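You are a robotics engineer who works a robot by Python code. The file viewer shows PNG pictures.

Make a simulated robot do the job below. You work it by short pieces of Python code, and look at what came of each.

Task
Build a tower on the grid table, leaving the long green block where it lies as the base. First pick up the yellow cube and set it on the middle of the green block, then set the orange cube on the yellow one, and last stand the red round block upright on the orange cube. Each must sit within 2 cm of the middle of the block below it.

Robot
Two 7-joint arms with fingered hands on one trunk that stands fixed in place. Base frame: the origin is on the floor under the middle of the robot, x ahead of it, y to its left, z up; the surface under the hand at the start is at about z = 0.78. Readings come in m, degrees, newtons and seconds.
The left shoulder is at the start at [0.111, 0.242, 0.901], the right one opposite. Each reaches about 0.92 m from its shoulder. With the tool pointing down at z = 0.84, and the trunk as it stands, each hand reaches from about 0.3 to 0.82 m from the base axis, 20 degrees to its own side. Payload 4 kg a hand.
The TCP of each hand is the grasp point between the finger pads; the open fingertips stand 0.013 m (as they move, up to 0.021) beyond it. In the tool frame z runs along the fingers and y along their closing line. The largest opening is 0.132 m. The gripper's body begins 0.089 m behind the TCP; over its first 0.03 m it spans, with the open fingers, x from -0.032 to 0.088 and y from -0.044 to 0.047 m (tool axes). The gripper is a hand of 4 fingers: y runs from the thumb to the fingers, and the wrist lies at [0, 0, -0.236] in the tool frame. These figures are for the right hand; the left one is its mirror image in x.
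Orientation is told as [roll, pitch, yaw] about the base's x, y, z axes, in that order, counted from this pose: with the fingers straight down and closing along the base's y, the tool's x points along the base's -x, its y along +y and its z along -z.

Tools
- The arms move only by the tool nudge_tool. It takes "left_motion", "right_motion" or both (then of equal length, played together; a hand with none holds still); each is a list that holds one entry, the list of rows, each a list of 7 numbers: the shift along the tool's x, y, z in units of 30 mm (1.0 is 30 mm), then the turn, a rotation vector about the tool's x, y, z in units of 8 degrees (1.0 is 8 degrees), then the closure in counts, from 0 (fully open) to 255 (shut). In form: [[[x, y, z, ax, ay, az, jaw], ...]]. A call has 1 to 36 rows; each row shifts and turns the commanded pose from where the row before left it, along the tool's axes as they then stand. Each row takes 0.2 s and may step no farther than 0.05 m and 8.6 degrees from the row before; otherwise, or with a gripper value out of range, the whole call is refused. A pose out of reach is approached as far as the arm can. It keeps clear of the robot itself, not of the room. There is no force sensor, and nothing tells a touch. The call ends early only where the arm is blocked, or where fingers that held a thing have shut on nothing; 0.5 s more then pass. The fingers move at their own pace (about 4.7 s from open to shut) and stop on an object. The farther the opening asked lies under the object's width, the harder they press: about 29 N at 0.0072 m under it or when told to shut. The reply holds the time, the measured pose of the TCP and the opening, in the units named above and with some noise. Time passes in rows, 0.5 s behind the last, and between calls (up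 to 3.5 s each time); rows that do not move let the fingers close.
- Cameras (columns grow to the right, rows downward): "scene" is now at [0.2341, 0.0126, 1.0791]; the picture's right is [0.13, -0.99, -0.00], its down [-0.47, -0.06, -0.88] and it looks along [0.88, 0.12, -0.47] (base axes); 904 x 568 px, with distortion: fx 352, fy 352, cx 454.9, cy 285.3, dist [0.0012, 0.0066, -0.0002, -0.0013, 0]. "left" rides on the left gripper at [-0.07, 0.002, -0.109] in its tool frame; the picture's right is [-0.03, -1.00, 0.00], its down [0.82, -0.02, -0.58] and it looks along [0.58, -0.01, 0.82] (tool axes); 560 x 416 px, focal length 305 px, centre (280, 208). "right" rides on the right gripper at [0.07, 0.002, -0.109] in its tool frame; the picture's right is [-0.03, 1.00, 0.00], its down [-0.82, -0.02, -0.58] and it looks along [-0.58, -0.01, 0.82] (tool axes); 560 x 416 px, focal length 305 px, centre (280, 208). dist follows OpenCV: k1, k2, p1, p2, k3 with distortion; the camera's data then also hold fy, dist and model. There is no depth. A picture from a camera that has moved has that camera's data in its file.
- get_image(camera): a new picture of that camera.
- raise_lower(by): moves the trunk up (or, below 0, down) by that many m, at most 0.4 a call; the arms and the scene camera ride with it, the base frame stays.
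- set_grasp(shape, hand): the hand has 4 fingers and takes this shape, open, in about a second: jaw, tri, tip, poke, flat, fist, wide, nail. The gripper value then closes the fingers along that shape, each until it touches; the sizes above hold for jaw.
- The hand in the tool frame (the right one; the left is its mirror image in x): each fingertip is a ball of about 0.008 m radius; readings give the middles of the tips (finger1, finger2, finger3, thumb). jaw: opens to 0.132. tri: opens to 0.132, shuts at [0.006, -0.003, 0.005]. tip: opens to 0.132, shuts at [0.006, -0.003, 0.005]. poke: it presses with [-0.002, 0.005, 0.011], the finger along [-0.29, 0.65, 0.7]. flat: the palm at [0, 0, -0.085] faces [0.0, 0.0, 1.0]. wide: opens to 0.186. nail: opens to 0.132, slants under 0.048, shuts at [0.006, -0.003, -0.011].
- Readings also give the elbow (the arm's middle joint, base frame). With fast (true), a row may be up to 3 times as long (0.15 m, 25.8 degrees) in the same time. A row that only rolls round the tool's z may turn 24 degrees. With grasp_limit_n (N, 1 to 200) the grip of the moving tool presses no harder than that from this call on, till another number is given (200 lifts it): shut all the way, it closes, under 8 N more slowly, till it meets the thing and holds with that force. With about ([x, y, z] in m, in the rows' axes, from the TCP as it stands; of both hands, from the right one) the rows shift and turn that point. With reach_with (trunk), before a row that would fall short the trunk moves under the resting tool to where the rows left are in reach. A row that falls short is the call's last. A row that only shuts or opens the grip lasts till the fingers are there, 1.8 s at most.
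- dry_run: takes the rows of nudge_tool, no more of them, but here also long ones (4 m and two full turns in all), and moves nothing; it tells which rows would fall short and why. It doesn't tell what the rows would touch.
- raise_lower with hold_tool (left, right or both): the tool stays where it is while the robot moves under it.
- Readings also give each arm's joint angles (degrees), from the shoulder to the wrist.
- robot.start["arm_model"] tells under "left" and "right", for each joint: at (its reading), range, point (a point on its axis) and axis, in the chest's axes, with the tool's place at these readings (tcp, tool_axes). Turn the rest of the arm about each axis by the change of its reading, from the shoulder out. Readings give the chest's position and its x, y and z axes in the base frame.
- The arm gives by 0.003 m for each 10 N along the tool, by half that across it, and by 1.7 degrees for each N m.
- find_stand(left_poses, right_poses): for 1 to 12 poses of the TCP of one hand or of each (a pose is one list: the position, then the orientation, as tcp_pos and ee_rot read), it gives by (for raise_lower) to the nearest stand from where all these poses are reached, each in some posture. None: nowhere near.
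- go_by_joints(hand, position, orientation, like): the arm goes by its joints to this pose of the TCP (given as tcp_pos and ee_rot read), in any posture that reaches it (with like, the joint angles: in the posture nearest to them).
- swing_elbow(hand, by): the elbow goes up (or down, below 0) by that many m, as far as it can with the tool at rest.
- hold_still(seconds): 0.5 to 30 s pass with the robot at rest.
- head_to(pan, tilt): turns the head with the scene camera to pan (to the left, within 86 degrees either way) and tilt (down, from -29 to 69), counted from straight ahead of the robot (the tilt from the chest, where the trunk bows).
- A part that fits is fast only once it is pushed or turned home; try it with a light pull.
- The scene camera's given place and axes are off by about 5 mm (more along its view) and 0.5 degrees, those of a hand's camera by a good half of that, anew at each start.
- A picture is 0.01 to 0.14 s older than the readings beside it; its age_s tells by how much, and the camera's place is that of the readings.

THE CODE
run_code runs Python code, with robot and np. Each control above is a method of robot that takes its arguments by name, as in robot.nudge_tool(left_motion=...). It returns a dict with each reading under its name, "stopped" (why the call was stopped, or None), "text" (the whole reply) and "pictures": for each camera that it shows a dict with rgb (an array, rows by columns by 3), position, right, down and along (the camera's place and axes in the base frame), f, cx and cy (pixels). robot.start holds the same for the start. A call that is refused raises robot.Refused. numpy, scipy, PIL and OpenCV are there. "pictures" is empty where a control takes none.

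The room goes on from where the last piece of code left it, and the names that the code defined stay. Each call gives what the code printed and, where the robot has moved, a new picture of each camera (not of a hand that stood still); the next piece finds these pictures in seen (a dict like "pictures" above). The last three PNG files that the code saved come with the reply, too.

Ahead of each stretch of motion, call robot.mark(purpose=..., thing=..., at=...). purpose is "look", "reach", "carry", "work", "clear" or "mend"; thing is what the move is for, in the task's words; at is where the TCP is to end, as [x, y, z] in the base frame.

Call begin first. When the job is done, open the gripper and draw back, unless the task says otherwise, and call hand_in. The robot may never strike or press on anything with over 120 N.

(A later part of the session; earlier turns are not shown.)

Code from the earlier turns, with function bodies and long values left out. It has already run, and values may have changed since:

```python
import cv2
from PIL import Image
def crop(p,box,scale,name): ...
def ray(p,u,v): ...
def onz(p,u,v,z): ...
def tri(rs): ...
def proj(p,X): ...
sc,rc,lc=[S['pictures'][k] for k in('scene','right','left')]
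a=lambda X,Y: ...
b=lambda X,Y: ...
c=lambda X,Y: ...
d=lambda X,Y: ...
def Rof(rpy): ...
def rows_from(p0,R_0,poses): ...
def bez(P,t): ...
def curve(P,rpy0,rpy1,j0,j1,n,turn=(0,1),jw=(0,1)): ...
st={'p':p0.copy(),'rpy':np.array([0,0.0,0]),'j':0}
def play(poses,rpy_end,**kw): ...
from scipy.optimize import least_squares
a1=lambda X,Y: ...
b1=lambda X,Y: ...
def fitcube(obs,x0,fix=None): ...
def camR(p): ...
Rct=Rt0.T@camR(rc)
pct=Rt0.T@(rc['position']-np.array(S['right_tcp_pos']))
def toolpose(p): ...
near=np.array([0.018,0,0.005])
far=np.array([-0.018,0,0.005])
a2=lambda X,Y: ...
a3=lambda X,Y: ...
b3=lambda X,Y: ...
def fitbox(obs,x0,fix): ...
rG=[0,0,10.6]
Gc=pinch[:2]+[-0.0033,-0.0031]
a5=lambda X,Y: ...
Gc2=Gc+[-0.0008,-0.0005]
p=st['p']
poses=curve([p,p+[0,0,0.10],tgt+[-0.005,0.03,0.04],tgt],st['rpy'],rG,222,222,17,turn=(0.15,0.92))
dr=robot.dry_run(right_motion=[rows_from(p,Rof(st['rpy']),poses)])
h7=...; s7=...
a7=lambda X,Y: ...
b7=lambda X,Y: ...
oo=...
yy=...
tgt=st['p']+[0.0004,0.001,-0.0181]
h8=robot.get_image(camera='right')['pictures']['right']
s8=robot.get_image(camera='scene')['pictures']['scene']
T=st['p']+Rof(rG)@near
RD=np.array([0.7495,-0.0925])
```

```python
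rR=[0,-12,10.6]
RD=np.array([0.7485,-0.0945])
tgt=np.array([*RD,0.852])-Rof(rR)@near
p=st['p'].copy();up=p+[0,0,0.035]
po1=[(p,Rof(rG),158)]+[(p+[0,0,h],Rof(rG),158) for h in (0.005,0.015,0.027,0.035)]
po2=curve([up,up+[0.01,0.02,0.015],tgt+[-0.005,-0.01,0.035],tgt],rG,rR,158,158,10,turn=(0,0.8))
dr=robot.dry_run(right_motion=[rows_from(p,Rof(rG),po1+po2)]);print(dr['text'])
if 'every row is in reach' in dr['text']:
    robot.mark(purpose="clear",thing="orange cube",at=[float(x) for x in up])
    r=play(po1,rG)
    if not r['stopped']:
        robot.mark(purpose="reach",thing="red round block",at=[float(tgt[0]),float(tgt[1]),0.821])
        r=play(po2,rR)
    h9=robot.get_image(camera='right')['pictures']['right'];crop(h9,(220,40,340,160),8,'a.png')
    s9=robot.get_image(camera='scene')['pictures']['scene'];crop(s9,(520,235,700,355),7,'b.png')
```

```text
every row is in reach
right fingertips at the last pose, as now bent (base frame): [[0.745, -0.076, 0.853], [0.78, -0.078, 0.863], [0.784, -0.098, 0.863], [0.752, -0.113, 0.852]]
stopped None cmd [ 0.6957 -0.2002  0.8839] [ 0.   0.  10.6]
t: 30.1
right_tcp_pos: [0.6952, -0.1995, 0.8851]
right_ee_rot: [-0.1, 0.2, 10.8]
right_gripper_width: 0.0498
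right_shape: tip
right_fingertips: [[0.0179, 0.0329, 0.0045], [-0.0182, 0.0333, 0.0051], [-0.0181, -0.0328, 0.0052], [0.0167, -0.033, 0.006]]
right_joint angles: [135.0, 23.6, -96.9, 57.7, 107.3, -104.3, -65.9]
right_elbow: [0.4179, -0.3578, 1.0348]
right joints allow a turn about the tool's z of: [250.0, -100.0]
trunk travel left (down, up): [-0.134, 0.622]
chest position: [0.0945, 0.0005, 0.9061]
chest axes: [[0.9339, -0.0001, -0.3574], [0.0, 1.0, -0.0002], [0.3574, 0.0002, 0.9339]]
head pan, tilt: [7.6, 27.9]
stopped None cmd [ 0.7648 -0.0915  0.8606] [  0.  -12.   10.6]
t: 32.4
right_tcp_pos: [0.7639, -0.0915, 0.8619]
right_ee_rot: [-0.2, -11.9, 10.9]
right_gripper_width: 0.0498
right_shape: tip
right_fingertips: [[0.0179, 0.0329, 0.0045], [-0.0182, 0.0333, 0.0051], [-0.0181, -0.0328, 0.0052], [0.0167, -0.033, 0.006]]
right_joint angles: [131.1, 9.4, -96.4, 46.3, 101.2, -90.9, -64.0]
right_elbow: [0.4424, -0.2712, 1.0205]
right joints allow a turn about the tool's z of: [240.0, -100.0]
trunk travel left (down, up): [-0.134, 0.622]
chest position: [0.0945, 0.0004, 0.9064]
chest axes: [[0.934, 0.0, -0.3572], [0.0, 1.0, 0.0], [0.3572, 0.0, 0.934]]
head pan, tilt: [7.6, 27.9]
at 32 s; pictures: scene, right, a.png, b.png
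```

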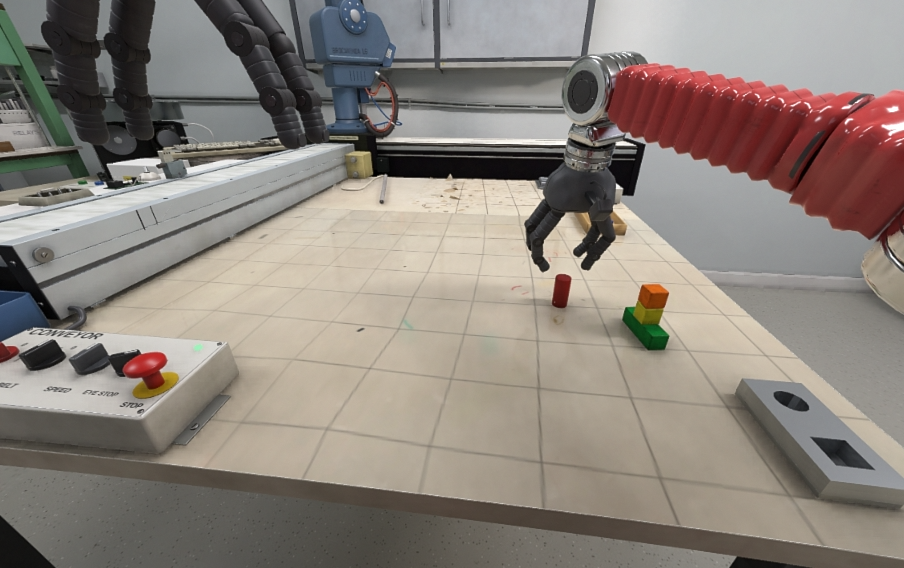

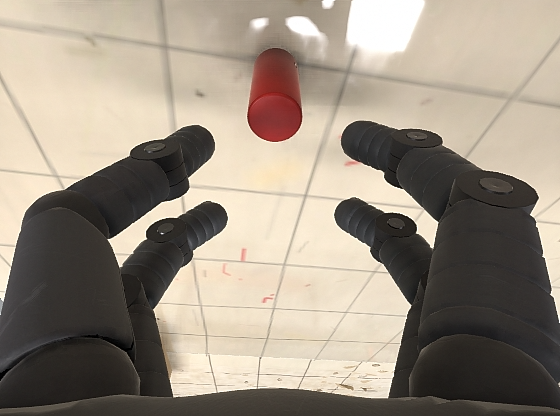

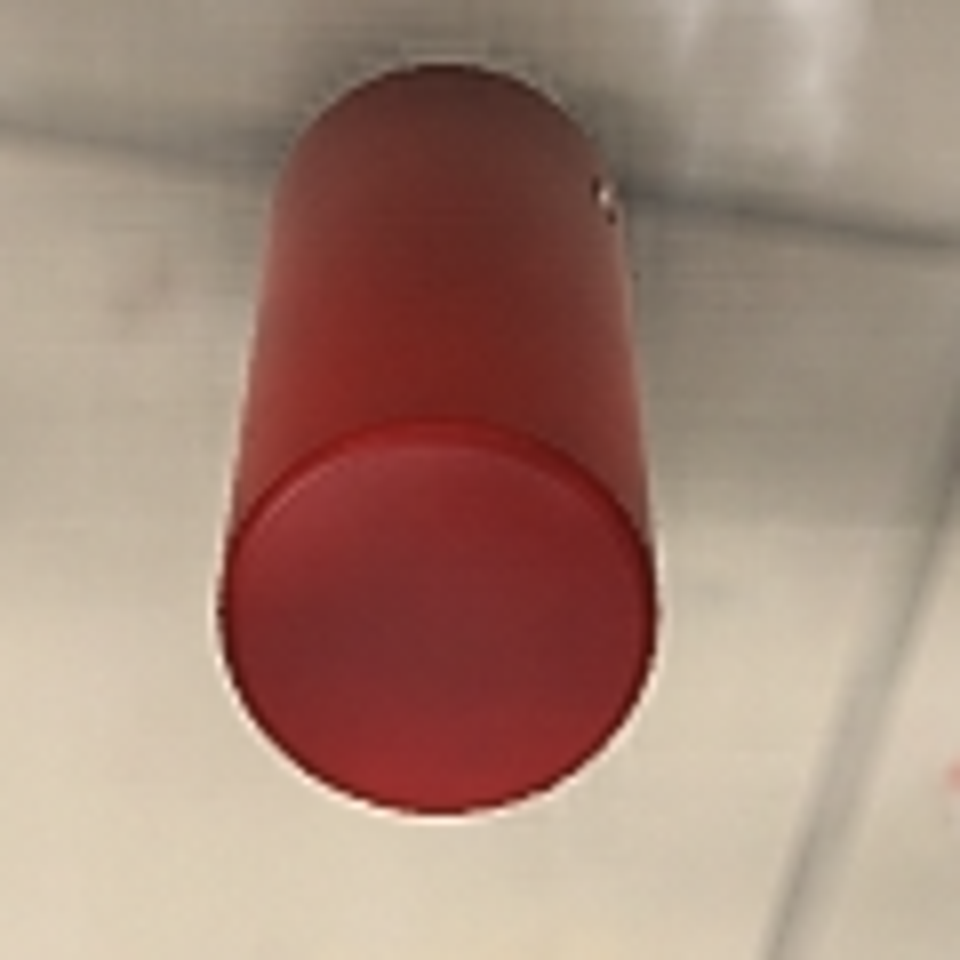

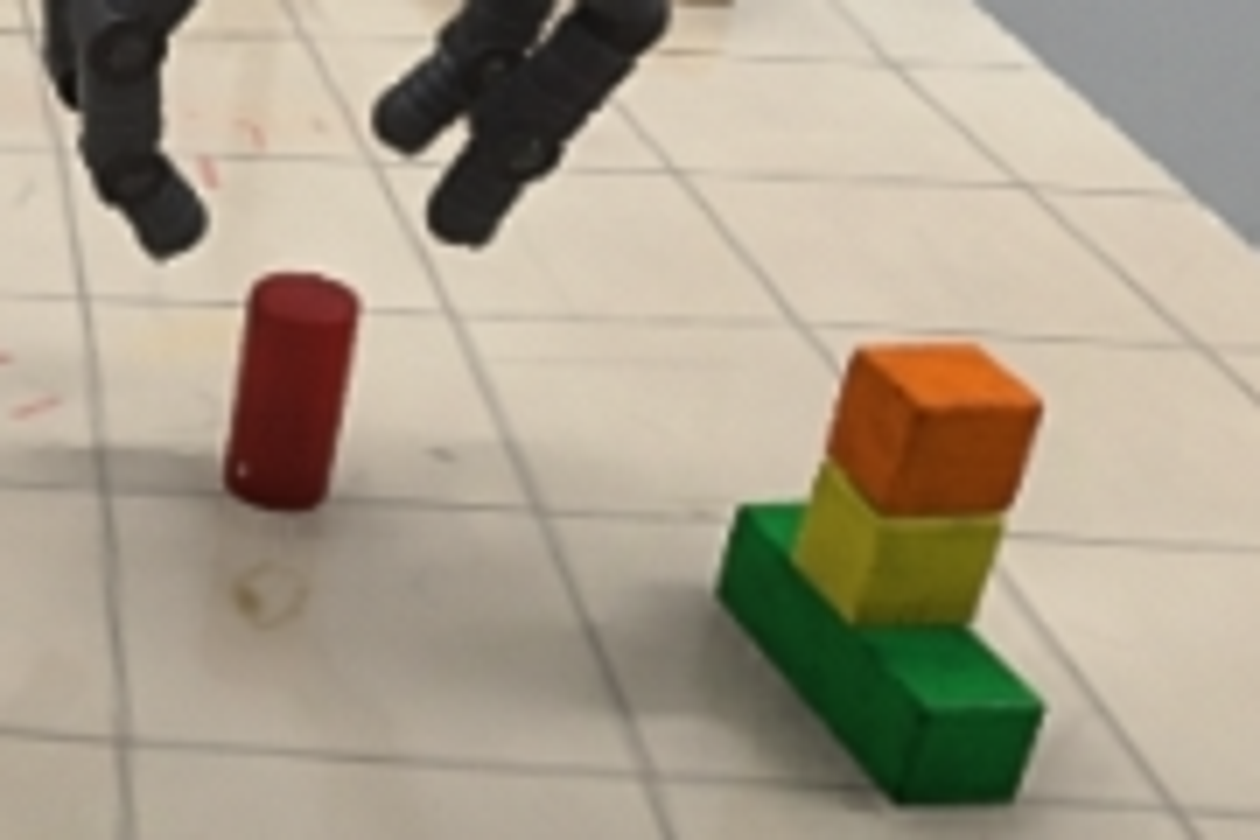

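```python
a9=lambda X,Y:(220+X/8,40+Y/8)
top=[a9(*q) for q in [(220,610),(659,610),(440,816),(440,422),(280,755),(595,757),(280,478),(595,478)]]
bot=[a9(*q) for q in [(450,63),(340,100),(560,104),(288,165),(605,165)]]
def fitcyl(p,top,bot,x0,z0):
    def res(x):
        cx,cy,rad,h=x
        return [np.linalg.norm(onz(p,*q,z0+h)[:2]-[cx,cy])-rad for q in top]+[np.linalg.norm(onz(p,*q,z0)[:2]-[cx,cy])-rad for q in bot]
    o=least_squares(res,x0,x_scale=.01,gtol=1e-14);return o.x,np.std(o.fun)
tp,tr=toolpose(h9);pin=tp+Rof(tr)@near;print(tp,tr,pin)
for z0 in (.78,.781,.782,.783): print(z0,fitcyl(h9,top,bot,[.748,-.094,.0125,.05],z0))
# where the fingertips appear against where the readings put them
tips=np.array(r['right_fingertips']);uv=proj(h9,tp+(Rof(tr)@tips.T).T);print(uv)
im=cv2.resize(h9['rgb'][100:260,140:420].copy(),None,fx=4,fy=4,interpolation=cv2.INTER_CUBIC)
im=(255*(im/255.)**0.55).astype(np.uint8)
for (u,v),t in zip(uv,tips):
    dd=(t-pct)@Rct[:,2];cv2.circle(im,(int((u-140)*4),int((v-100)*4)),int(4*305*.008/dd),(0,255,0),1)
Image.fromarray(im).save('a.png')
```

```text
[ 0.7646 -0.0926  0.8612] [ -0.0728 -11.8694  10.8565] [ 0.7483 -0.0957  0.8526]
0.78 (array([ 0.7488, -0.0968,  0.0124,  0.0501]), np.float64(0.00010505406810496786))
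0.781 (array([ 0.7484, -0.0968,  0.0123,  0.0498]), np.float64(0.00010444752036763724))
0.782 (array([ 0.748 , -0.0969,  0.0123,  0.0495]), np.float64(0.00010384097263032621))
0.783 (array([ 0.7476, -0.0969,  0.0122,  0.0492]), np.float64(0.00010323442489299332))
[[360.0885 146.9355]
 [350.9464 218.2799]
 [210.1691 220.8745]
 [196.5516 152.0466]]
at 32 s; pictures: a.png
```

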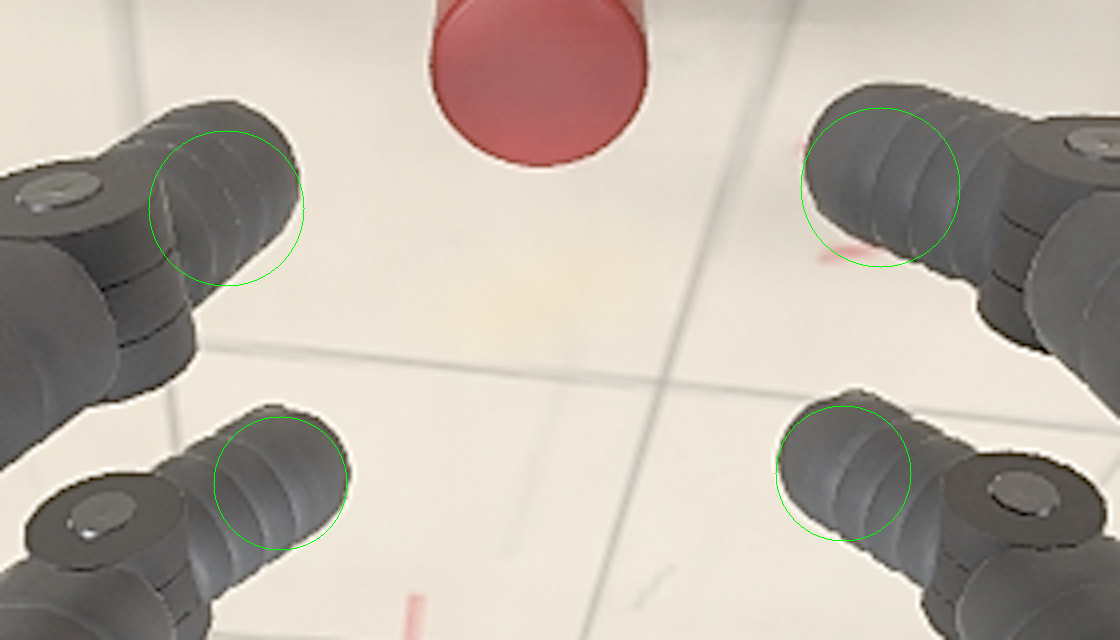

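```python
RD2=RD+[0.0011,-0.001]
tgt=np.array([*RD2,0.812])-Rof(rR)@near
robot.mark(purpose="reach",thing="red round block",at=[float(x) for x in tgt])
poses=curve([st['p'],tgt+[0,0,0.025],tgt],rR,rR,158,180,6)+[(tgt,Rof(rR),222)]
r=play(poses,rR,grasp_limit_n=10)
h10=robot.get_image(camera='right')['pictures']['right'];crop(h10,(205,60,355,220),6,'a.png')
s10=robot.get_image(camera='scene')['pictures']['scene'];crop(s10,(520,235,700,355),7,'b.png')
```

```text
stopped None cmd [ 0.7659 -0.0925  0.8206] [  0.  -12.   10.6]
t: 35.1
right_tcp_pos: [0.7653, -0.092, 0.8214]
right_ee_rot: [-0.2, -12.0, 10.9]
right_gripper_width: 0.0179
right_shape: tip
right_fingertips: [[0.0179, 0.0175, 0.0051], [-0.018, 0.0061, 0.0002], [-0.0176, -0.0061, 0.0011], [0.0181, -0.0163, 0.0051]]
right_joint angles: [128.7, 11.6, -98.7, 51.3, 101.0, -86.6, -61.6]
right_elbow: [0.4493, -0.2882, 1.0077]
right joints allow a turn about the tool's z of: [240.0, -110.0]
trunk travel left (down, up): [-0.134, 0.622]
chest position: [0.0928, 0.0002, 0.9082]
chest axes: [[0.9346, 0.0, -0.3557], [0.0, 1.0, 0.0], [0.3557, 0.0, 0.9346]]
head pan, tilt: [7.6, 27.9]
at 35 s; pictures: scene, right, a.png, b.png
```

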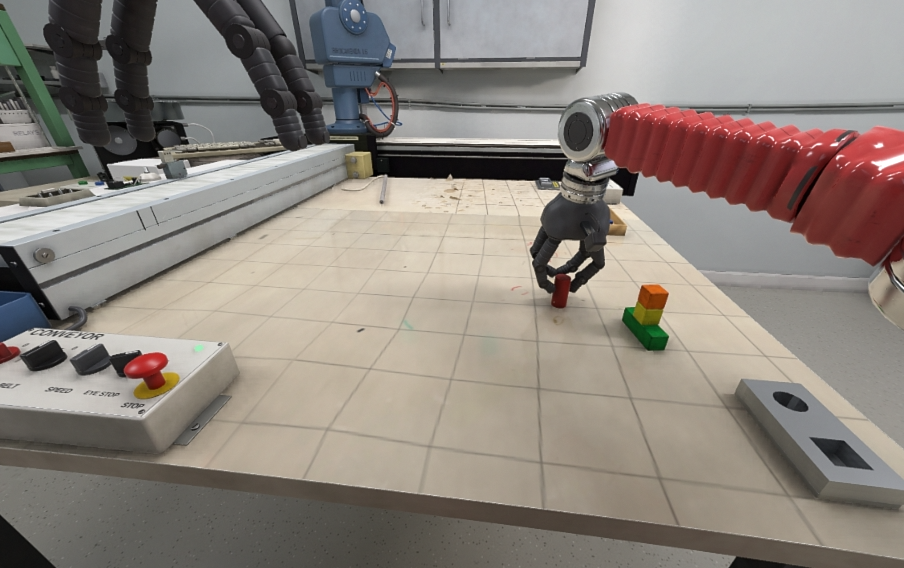

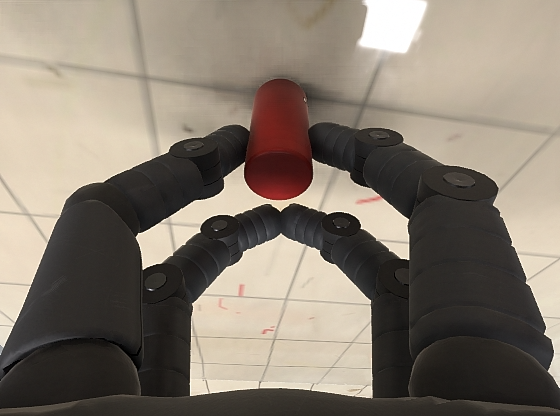

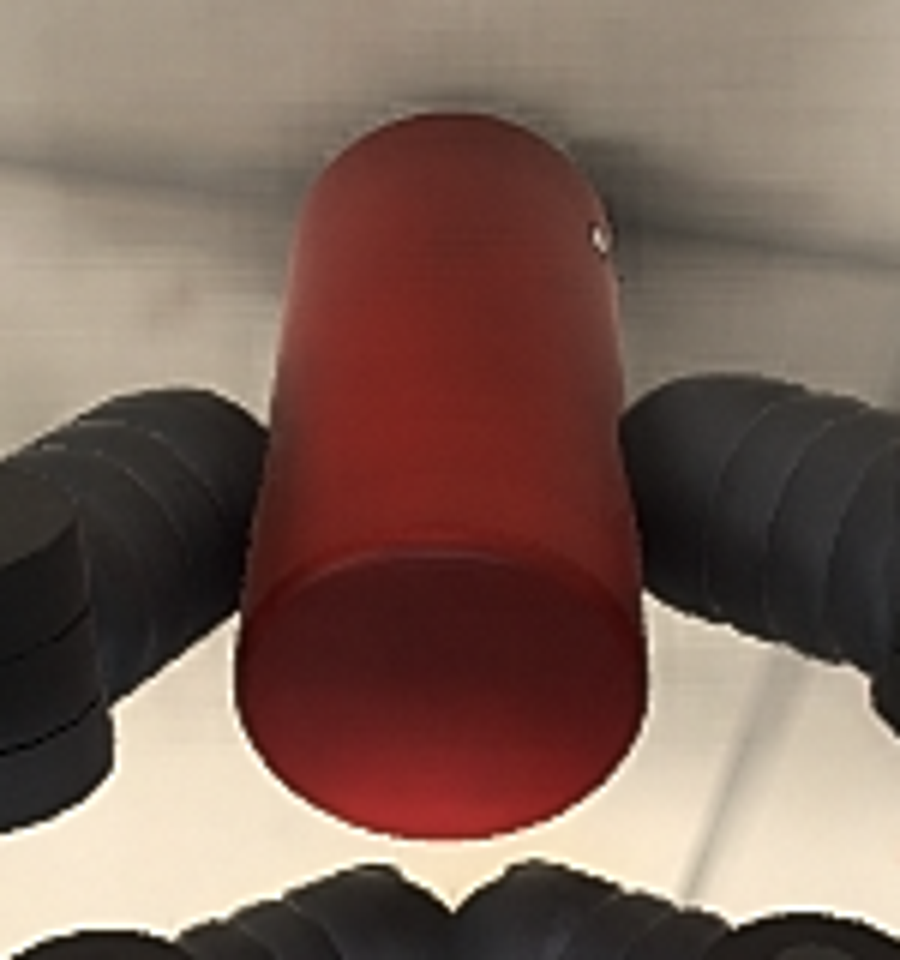

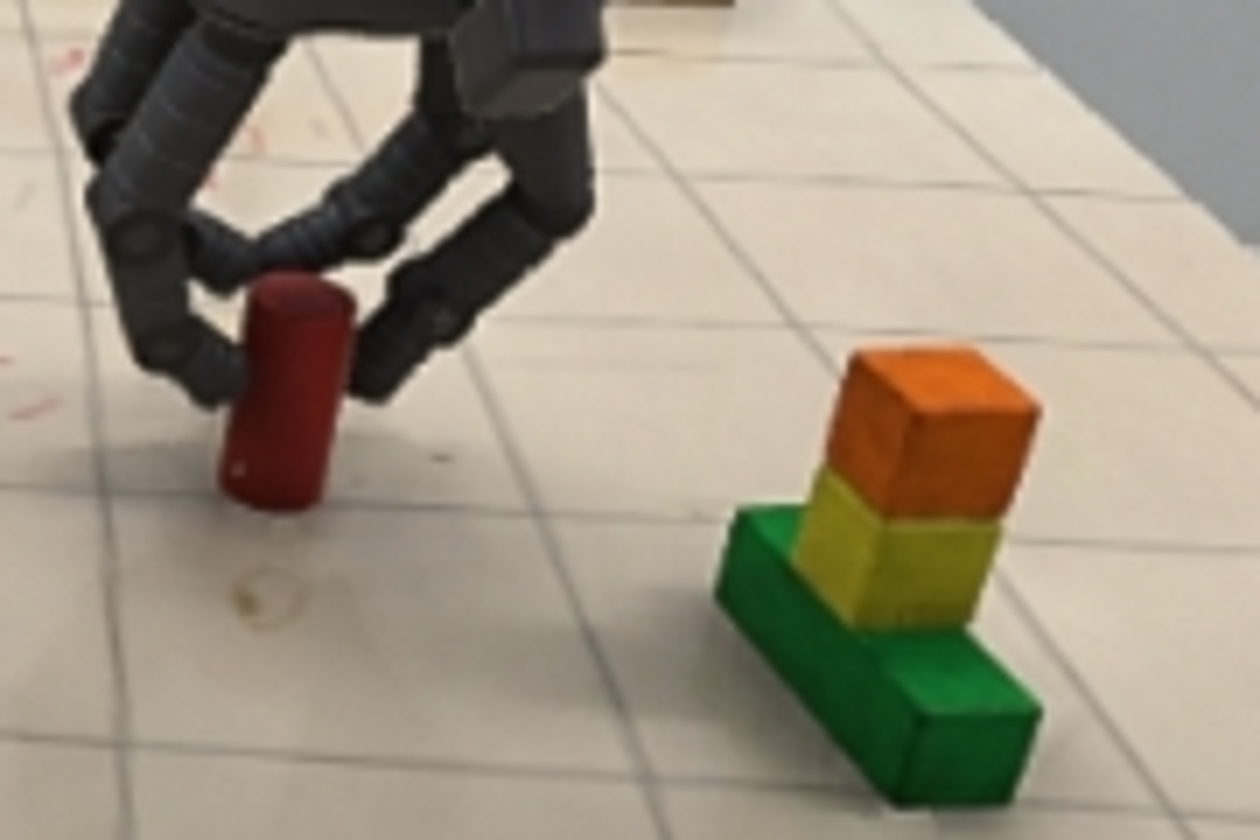

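```python
tgt=np.array([T[0]+0.001,T[1],0.812+0.0745+0.018])-Rof(rR)@near
robot.mark(purpose="carry",thing="red round block",at=[float(tgt[0]),float(tgt[1]),float(tgt[2]-0.018)])
p=st['p']
poses=curve([p,p+[0,0,0.10],tgt+[0.015,0.025,0.03],tgt],rR,rR,222,222,14)
dr=robot.dry_run(right_motion=[rows_from(p,Rof(rR),poses)]);print(dr['text'])
if 'every row is in reach' in dr['text']:
    r=play(poses,rR)
    h11=robot.get_image(camera='right')['pictures']['right'];crop(h11,(205,0,355,220),5,'a.png')
    s11=robot.get_image(camera='scene')['pictures']['scene'];crop(s11,(600,215,720,355),8,'b.png')
```

```text
every row is in reach
right fingertips at the last pose, as now bent (base frame): [[0.675, -0.186, 0.905], [0.711, -0.191, 0.917], [0.713, -0.203, 0.917], [0.682, -0.22, 0.905]]
stopped None cmd [ 0.6953 -0.2005  0.9131] [  0.  -12.   10.6]
t: 38.4
right_tcp_pos: [0.6938, -0.2008, 0.9136]
right_ee_rot: [-0.2, -12.0, 10.9]
right_gripper_width: 0.0182
right_shape: tip
right_fingertips: [[0.0189, 0.0192, 0.0043], [-0.0181, 0.0121, 0.0033], [-0.0175, -0.0123, 0.0027], [0.0181, -0.0163, 0.0051]]
right_joint angles: [138.9, 31.0, -96.1, 71.6, 104.1, -95.2, -59.8]
right_elbow: [0.3946, -0.3951, 1.0488]
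right joints allow a turn about the tool's z of: [240.0, -110.0]
trunk travel left (down, up): [-0.134, 0.622]
chest position: [0.0931, 0.0005, 0.9071]
chest axes: [[0.9343, 0.0, -0.3564], [0.0, 1.0, 0.0], [0.3564, 0.0, 0.9343]]
head pan, tilt: [7.6, 27.9]
at 38 s; pictures: scene, right, a.png, b.png
```

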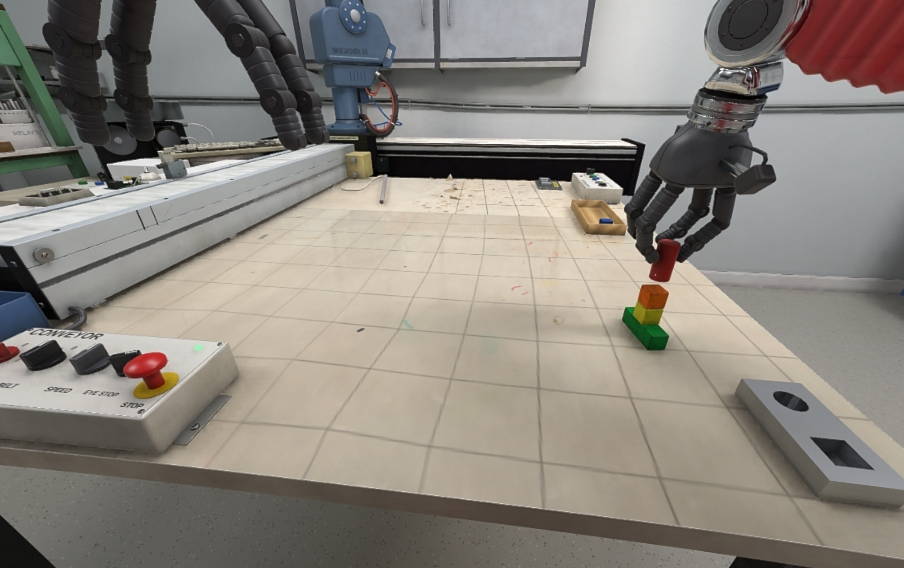

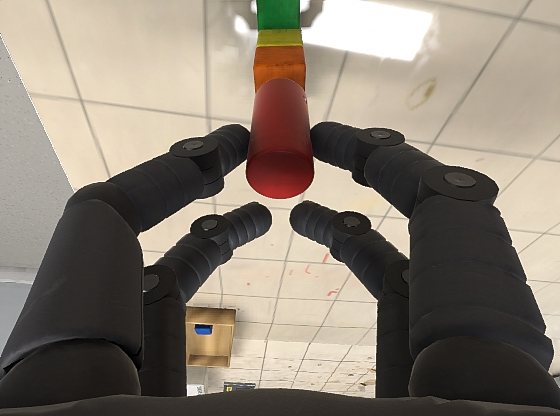

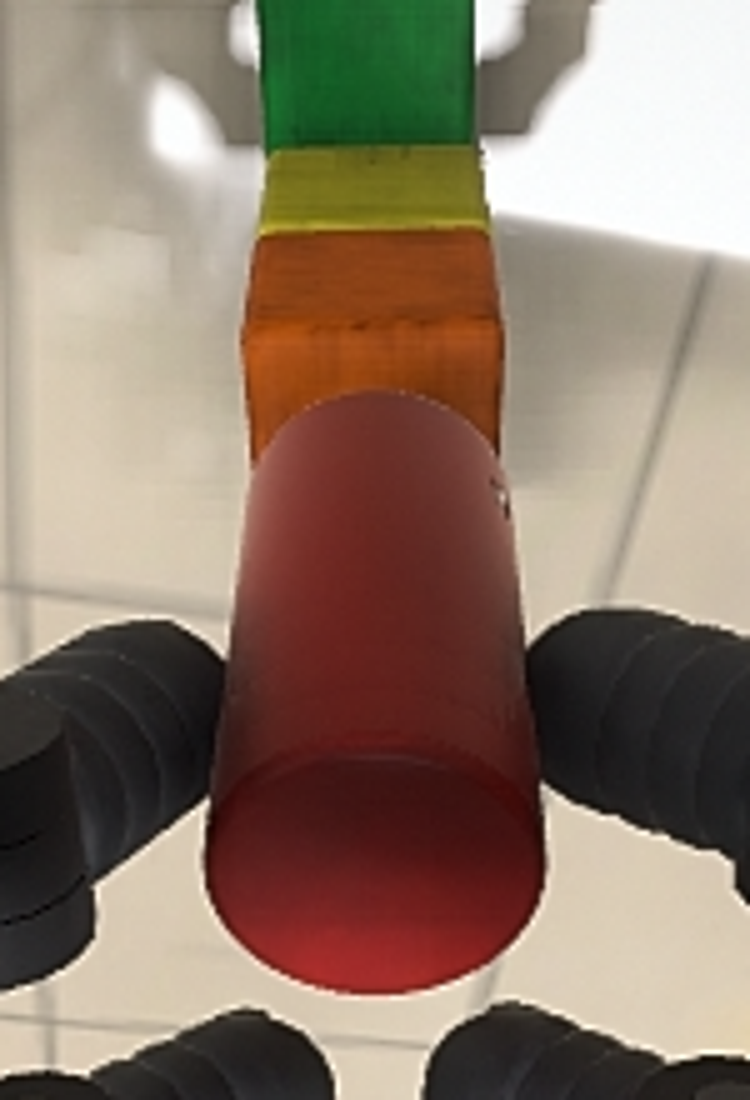

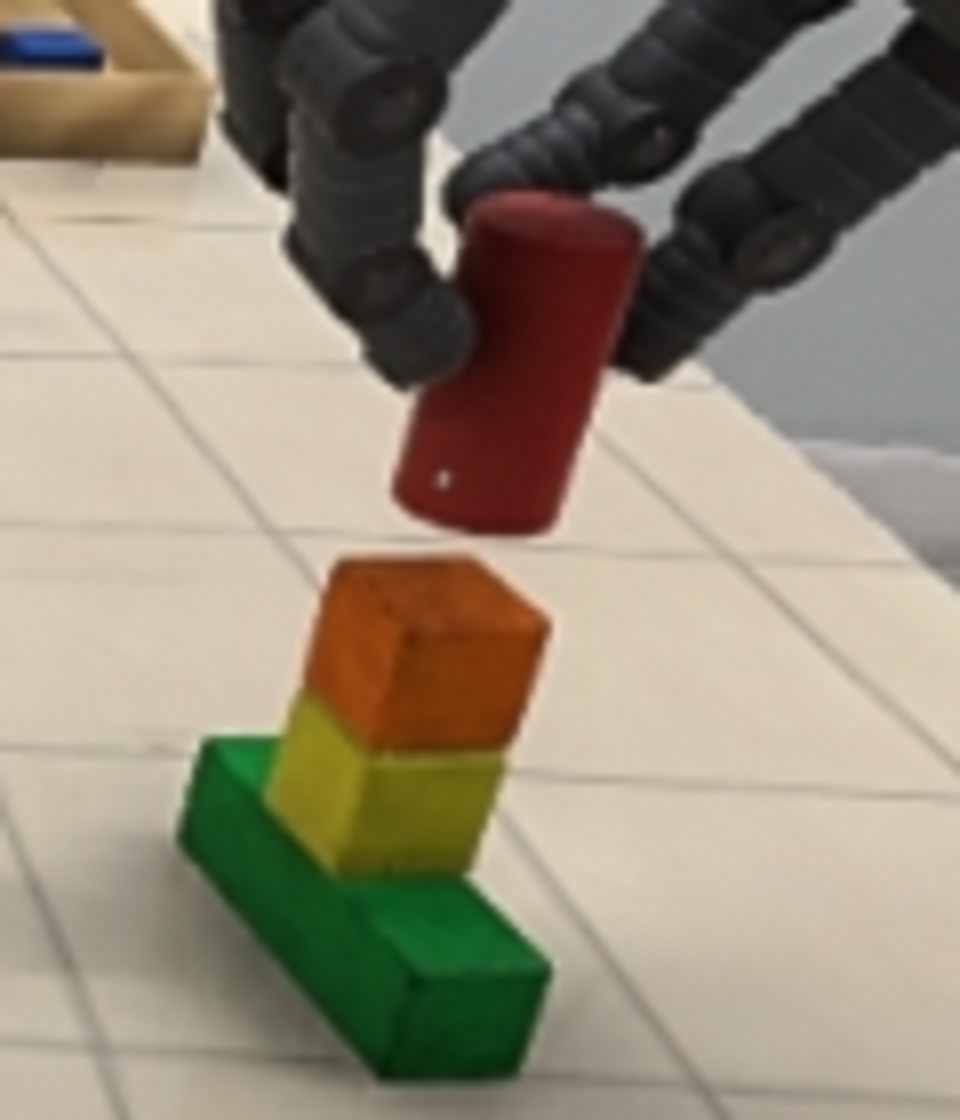

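```python
a11=lambda X,Y:(205+X/5,Y/5); b11=lambda X,Y:(600+X/8,215+Y/8)
oo=[(h11,k,a11(*uv)) for k,uv in [((-1,-1,1),(241,324)),((-1,1,1),(505,319)),((-1,-1,0),(259,236)),((-1,1,0),(490,231))]]
for z in (.830,.831,.832): print(fitcube(oo,[.68,-.2,.83,10,.025],{2:z}))
top=[a11(*q) for q in [(206,868),(545,868),(376,996),(376,742),(260,958),(490,960)]]
bot=[a11(*q) for q in [(381,390),(300,414),(460,415),(258,463),(502,465)]]
for z in (.872,.873,.874,.875):
    print(z,fitcyl(h11,top,bot,[.678,-.204,.0125,.05],z))
def circ(p,pts,z,rad=.0123):
    return least_squares(lambda x:[np.linalg.norm(onz(p,*q,z)[:2]-x)-rad for q in pts],[.68,-.204],x_scale=.01,gtol=1e-14).x
print('top',circ(h11,top,.8738+.0497),'bottom',circ(h11,bot,.8738))
print('scene: orange top',onz(s11,*b11(440,590),.854),'red top',onz(s11,*b11(555,220),.9222),'red bottom',onz(s11,*b11(474,504),.8727))
```

```text
(array([ 0.6781, -0.2034,  0.83  , 10.3744,  0.0248]), np.float64(0.7132412832966517))
(array([ 0.6777, -0.2035,  0.831 , 10.3744,  0.0247]), np.float64(0.7132412832966333))
(array([ 0.6772, -0.2036,  0.832 , 10.3744,  0.0245]), np.float64(0.7132412832966739))
0.872 (array([ 0.676 , -0.2038,  0.0119,  0.0512]), np.float64(0.00022546035231023638))
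0.873 (array([ 0.6755, -0.2039,  0.0119,  0.0509]), np.float64(0.0002237651616912493))
0.874 (array([ 0.6749, -0.204 ,  0.0118,  0.0505]), np.float64(0.00022206997107244587))
0.875 (array([ 0.6744, -0.204 ,  0.0117,  0.0501]), np.float64(0.0002203747804537358))
top [ 0.6757 -0.204 ] bottom [ 0.6756 -0.2036]
scene: orange top [ 0.6801 -0.1985  0.854 ] red top [ 0.6738 -0.1958  0.9222] red bottom [ 0.6748 -0.1971  0.8727]
at 38 s; pictures: none, as the robot has not moved
```

```python
tgt=st['p']+[0.0017,0.0002,-0.0175]
robot.mark(purpose="carry",thing="red round block",at=[float(x) for x in tgt])
r=play(curve([st['p'],tgt+[0,0,0.011],tgt],rR,rR,222,222,7),rR)
h12=robot.get_image(camera='right')['pictures']['right'];crop(h12,(205,0,355,220),5,'a.png')
s12=robot.get_image(camera='scene')['pictures']['scene'];crop(s12,(600,215,720,355),8,'b.png')
```

```text
stopped None cmd [ 0.697  -0.2003  0.8956] [  0.  -12.   10.6]
t: 40.3
right_tcp_pos: [0.6972, -0.201, 0.8971]
right_ee_rot: [-0.2, -11.9, 10.9]
right_gripper_width: 0.0191
right_shape: tip
right_fingertips: [[0.0179, 0.0185, 0.0061], [-0.0173, 0.0145, 0.0034], [-0.0183, -0.0145, 0.0041], [0.0176, -0.0179, 0.004]]
right_joint angles: [137.5, 31.5, -96.1, 72.9, 103.2, -93.9, -59.1]
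right_elbow: [0.3947, -0.4004, 1.0418]
right joints allow a turn about the tool's z of: [240.0, -110.0]
trunk travel left (down, up): [-0.134, 0.622]
chest position: [0.093, 0.0005, 0.9072]
chest axes: [[0.9344, 0.0, -0.3562], [0.0, 1.0, -0.0001], [0.3562, 0.0001, 0.9344]]
head pan, tilt: [7.6, 27.9]
at 40 s; pictures: scene, right, a.png, b.png
```

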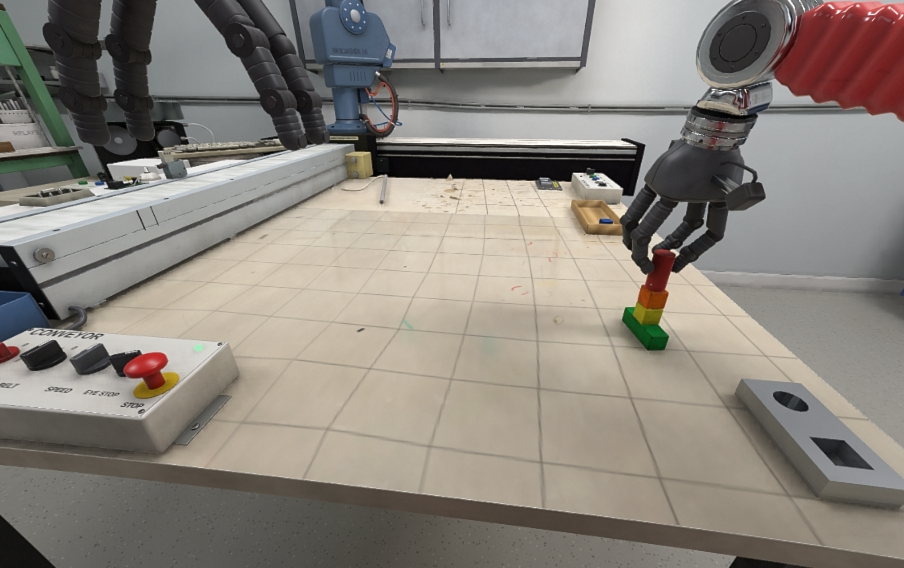

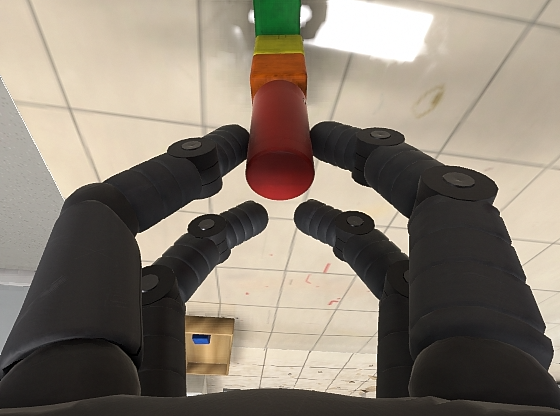

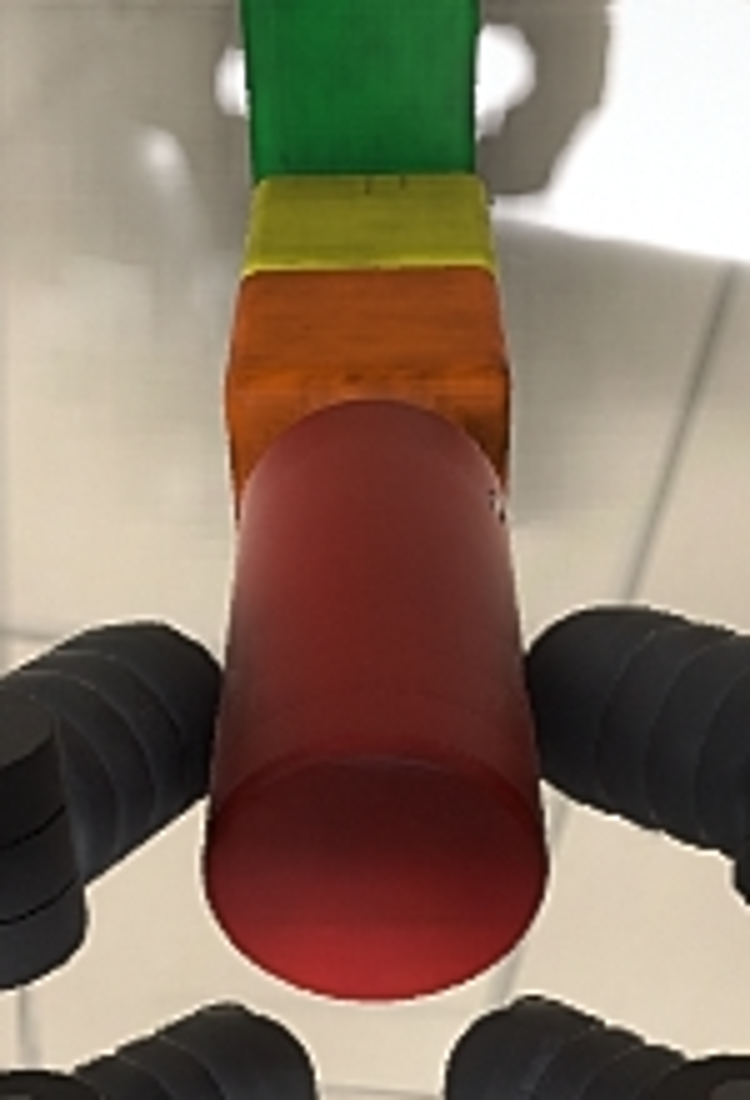

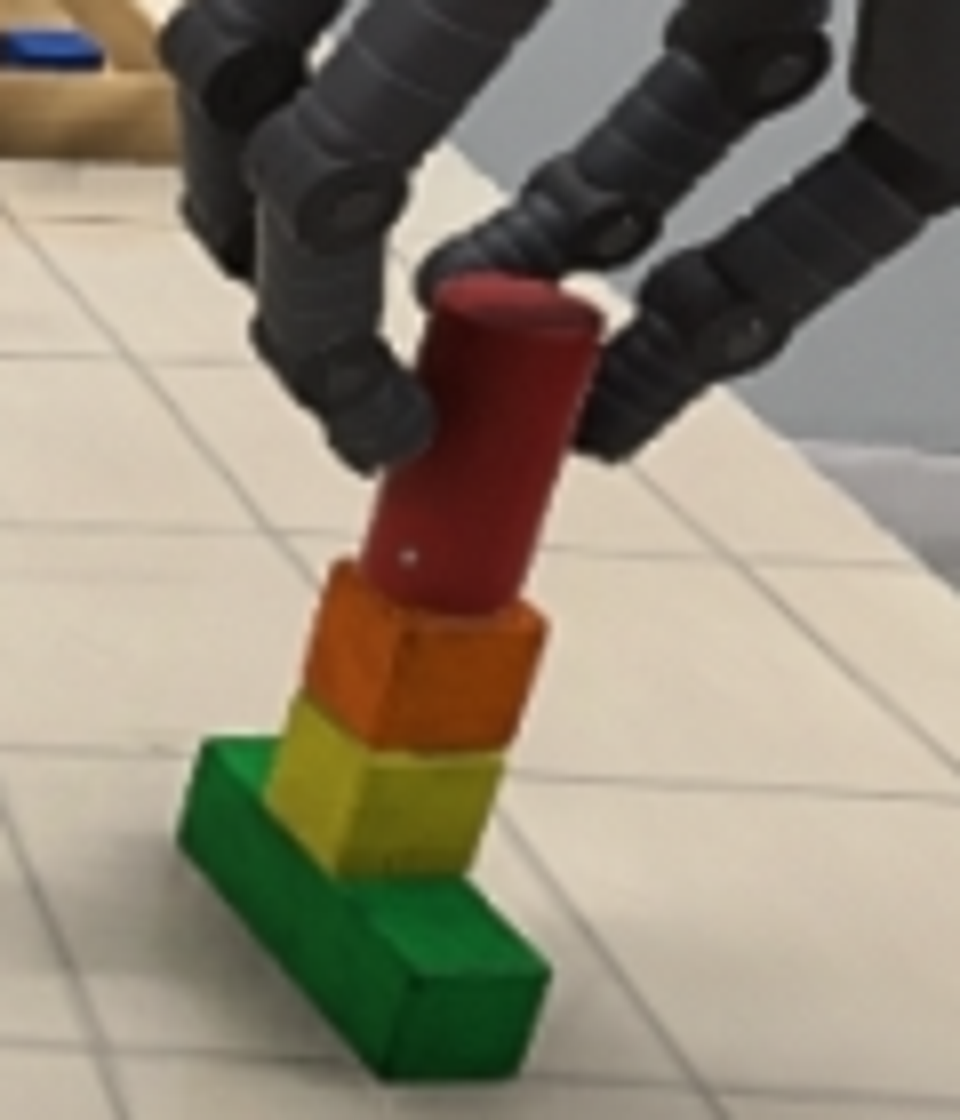

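```python
p=st['p'].copy();end=np.array([0.62,-0.215,0.995])
robot.mark(purpose="clear",thing="red round block",at=[float(x) for x in end])
poses=[(p,Rof(rR),150)]+curve([p,p+[0,0,0.07],p+[-0.01,0,0.09],end],rR,rR,150,0,14)
dr=robot.dry_run(right_motion=[rows_from(p,Rof(rR),poses)]);print(dr['text'])
if 'every row is in reach' in dr['text']:
    r=play(poses,rR)
    h13=robot.get_image(camera='right')['pictures']['right'];crop(h13,(220,40,340,200),6,'a.png')
    s13=robot.get_image(camera='scene')['pictures']['scene'];crop(s13,(600,235,720,355),8,'b.png')
```

```text
every row is in reach
right fingertips at the last pose, as now bent (base frame): [[0.6, -0.199, 0.986], [0.635, -0.198, 0.996], [0.64, -0.225, 0.996], [0.607, -0.236, 0.987]]
stopped None cmd [ 0.62  -0.215  0.995] [  0.  -12.   10.6]
t: 45.0
right_tcp_pos: [0.6182, -0.2146, 0.9946]
right_ee_rot: [-0.2, -12.0, 10.9]
right_gripper_width: 0.1132
right_shape: tip
right_fingertips: [[0.0177, 0.0679, 0.0053], [-0.0182, 0.0679, 0.0043], [-0.0176, -0.0678, 0.0059], [0.0179, -0.0686, 0.0055]]
right_joint angles: [148.0, 35.9, -92.8, 79.1, 109.8, -104.0, -54.9]
right_elbow: [0.3537, -0.425, 1.0872]
right joints allow a turn about the tool's z of: [230.0, -120.0]
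trunk travel left (down, up): [-0.134, 0.622]
chest position: [0.093, 0.0005, 0.9072]
chest axes: [[0.9344, 0.0, -0.3563], [0.0, 1.0, 0.0], [0.3563, 0.0, 0.9344]]
head pan, tilt: [7.6, 27.9]
at 45 s; pictures: scene, right, a.png, b.png
```

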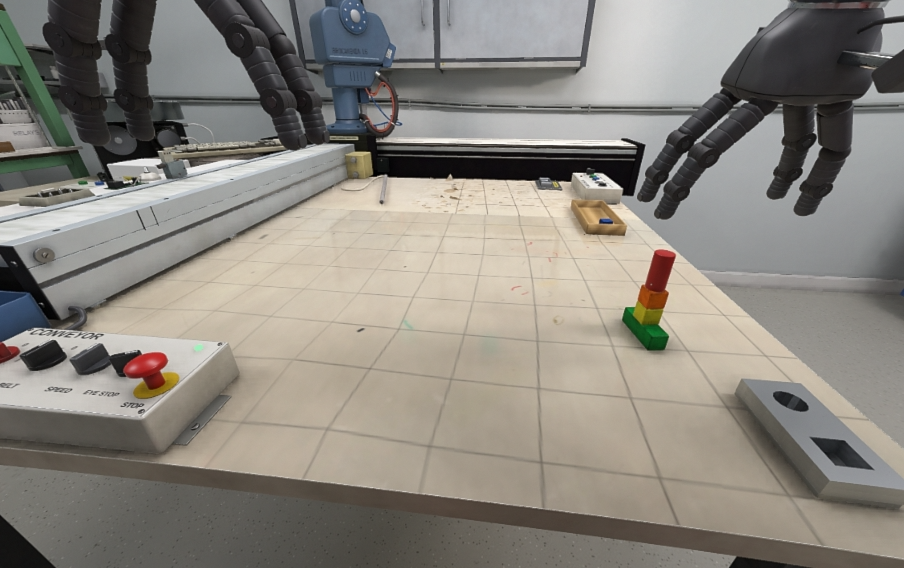

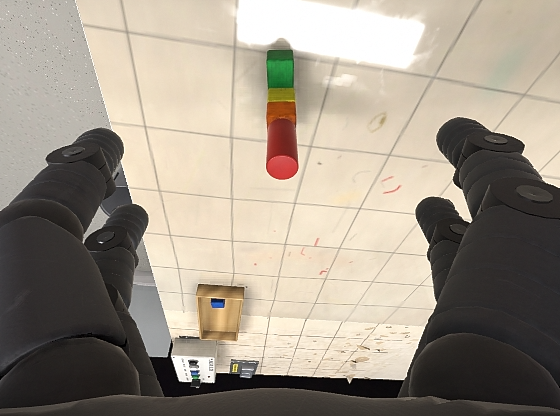

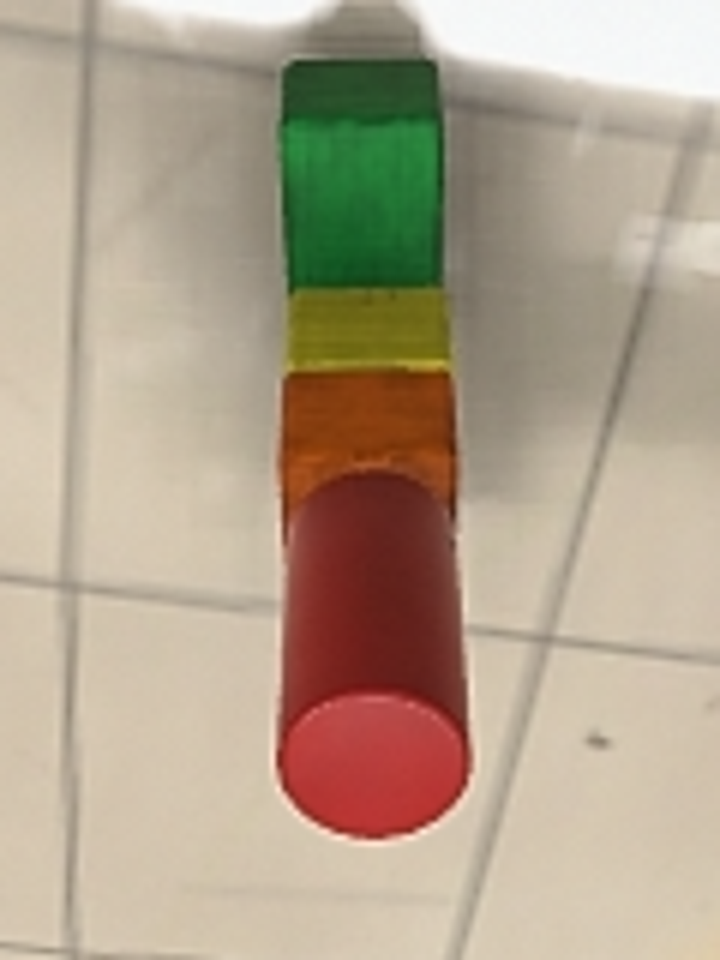

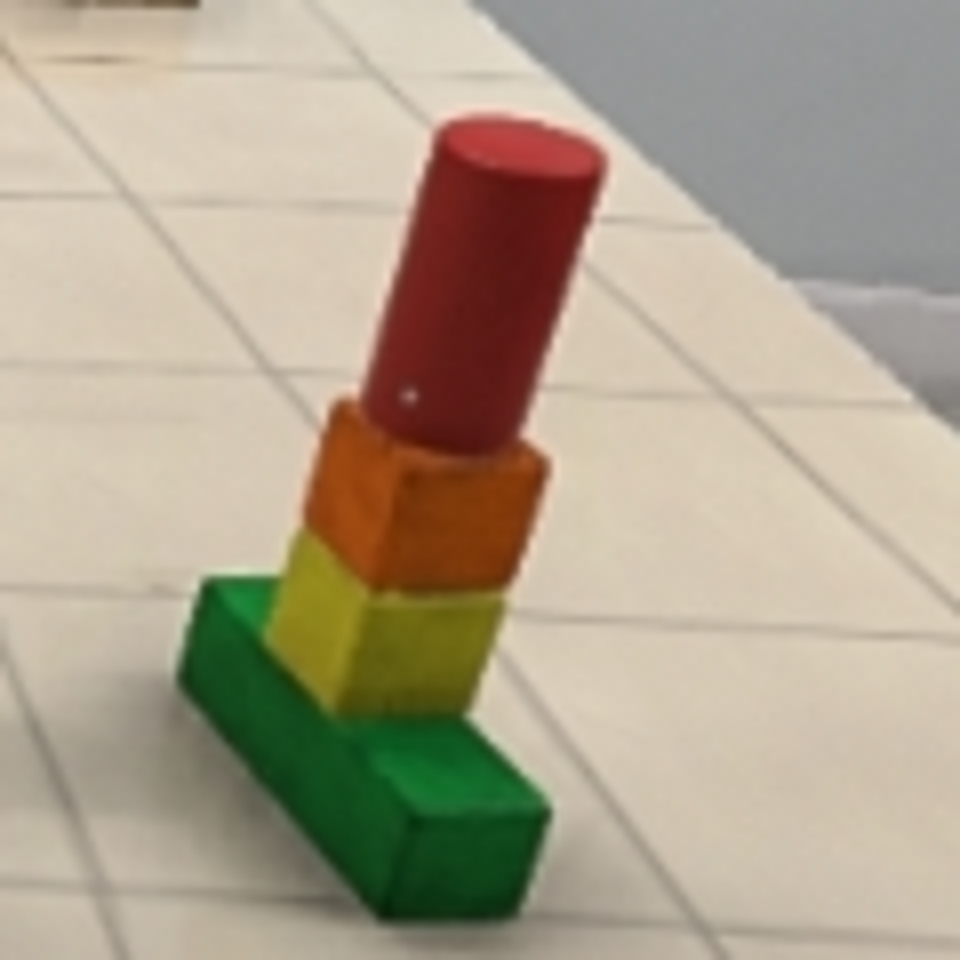

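```python
a13=lambda X,Y:(220+X/6,40+Y/6); b13=lambda X,Y:(600+X/8,235+Y/8)
ax=np.array([np.cos(np.radians(10.5)),np.sin(np.radians(10.5))])
C={'green':onz(h13,*a13(361,120),.805)[:2]+.0375*ax,'yellow':onz(h13,*a13(368,288),.805)[:2]+.0125*ax,'orange':onz(h13,*a13(367,372),.830)[:2]+.0125*ax,'red':onz(h13,*a13(374,765),.905)[:2]}
print(C);v=list(C.values());print([round(1000*float(np.linalg.norm(v[i+1]-v[i])),1) for i in range(3)])
print('green corner then/now',onz(sc,*a(1266,449),.78),onz(s13,*b13(381,922),.78))
```

```text
{'green': array([ 0.6765, -0.2037]), 'yellow': array([ 0.6774, -0.2029]), 'orange': array([ 0.6785, -0.203 ]), 'red': array([ 0.6804, -0.2025])}
[1.2, 1.1, 1.9]
green corner then/now [ 0.6426 -0.1953  0.78  ] [ 0.6421 -0.1946  0.78  ]
at 45 s; pictures: none, as the robot has not moved
```

Request:
hand_in()

```text
Handed in.
```

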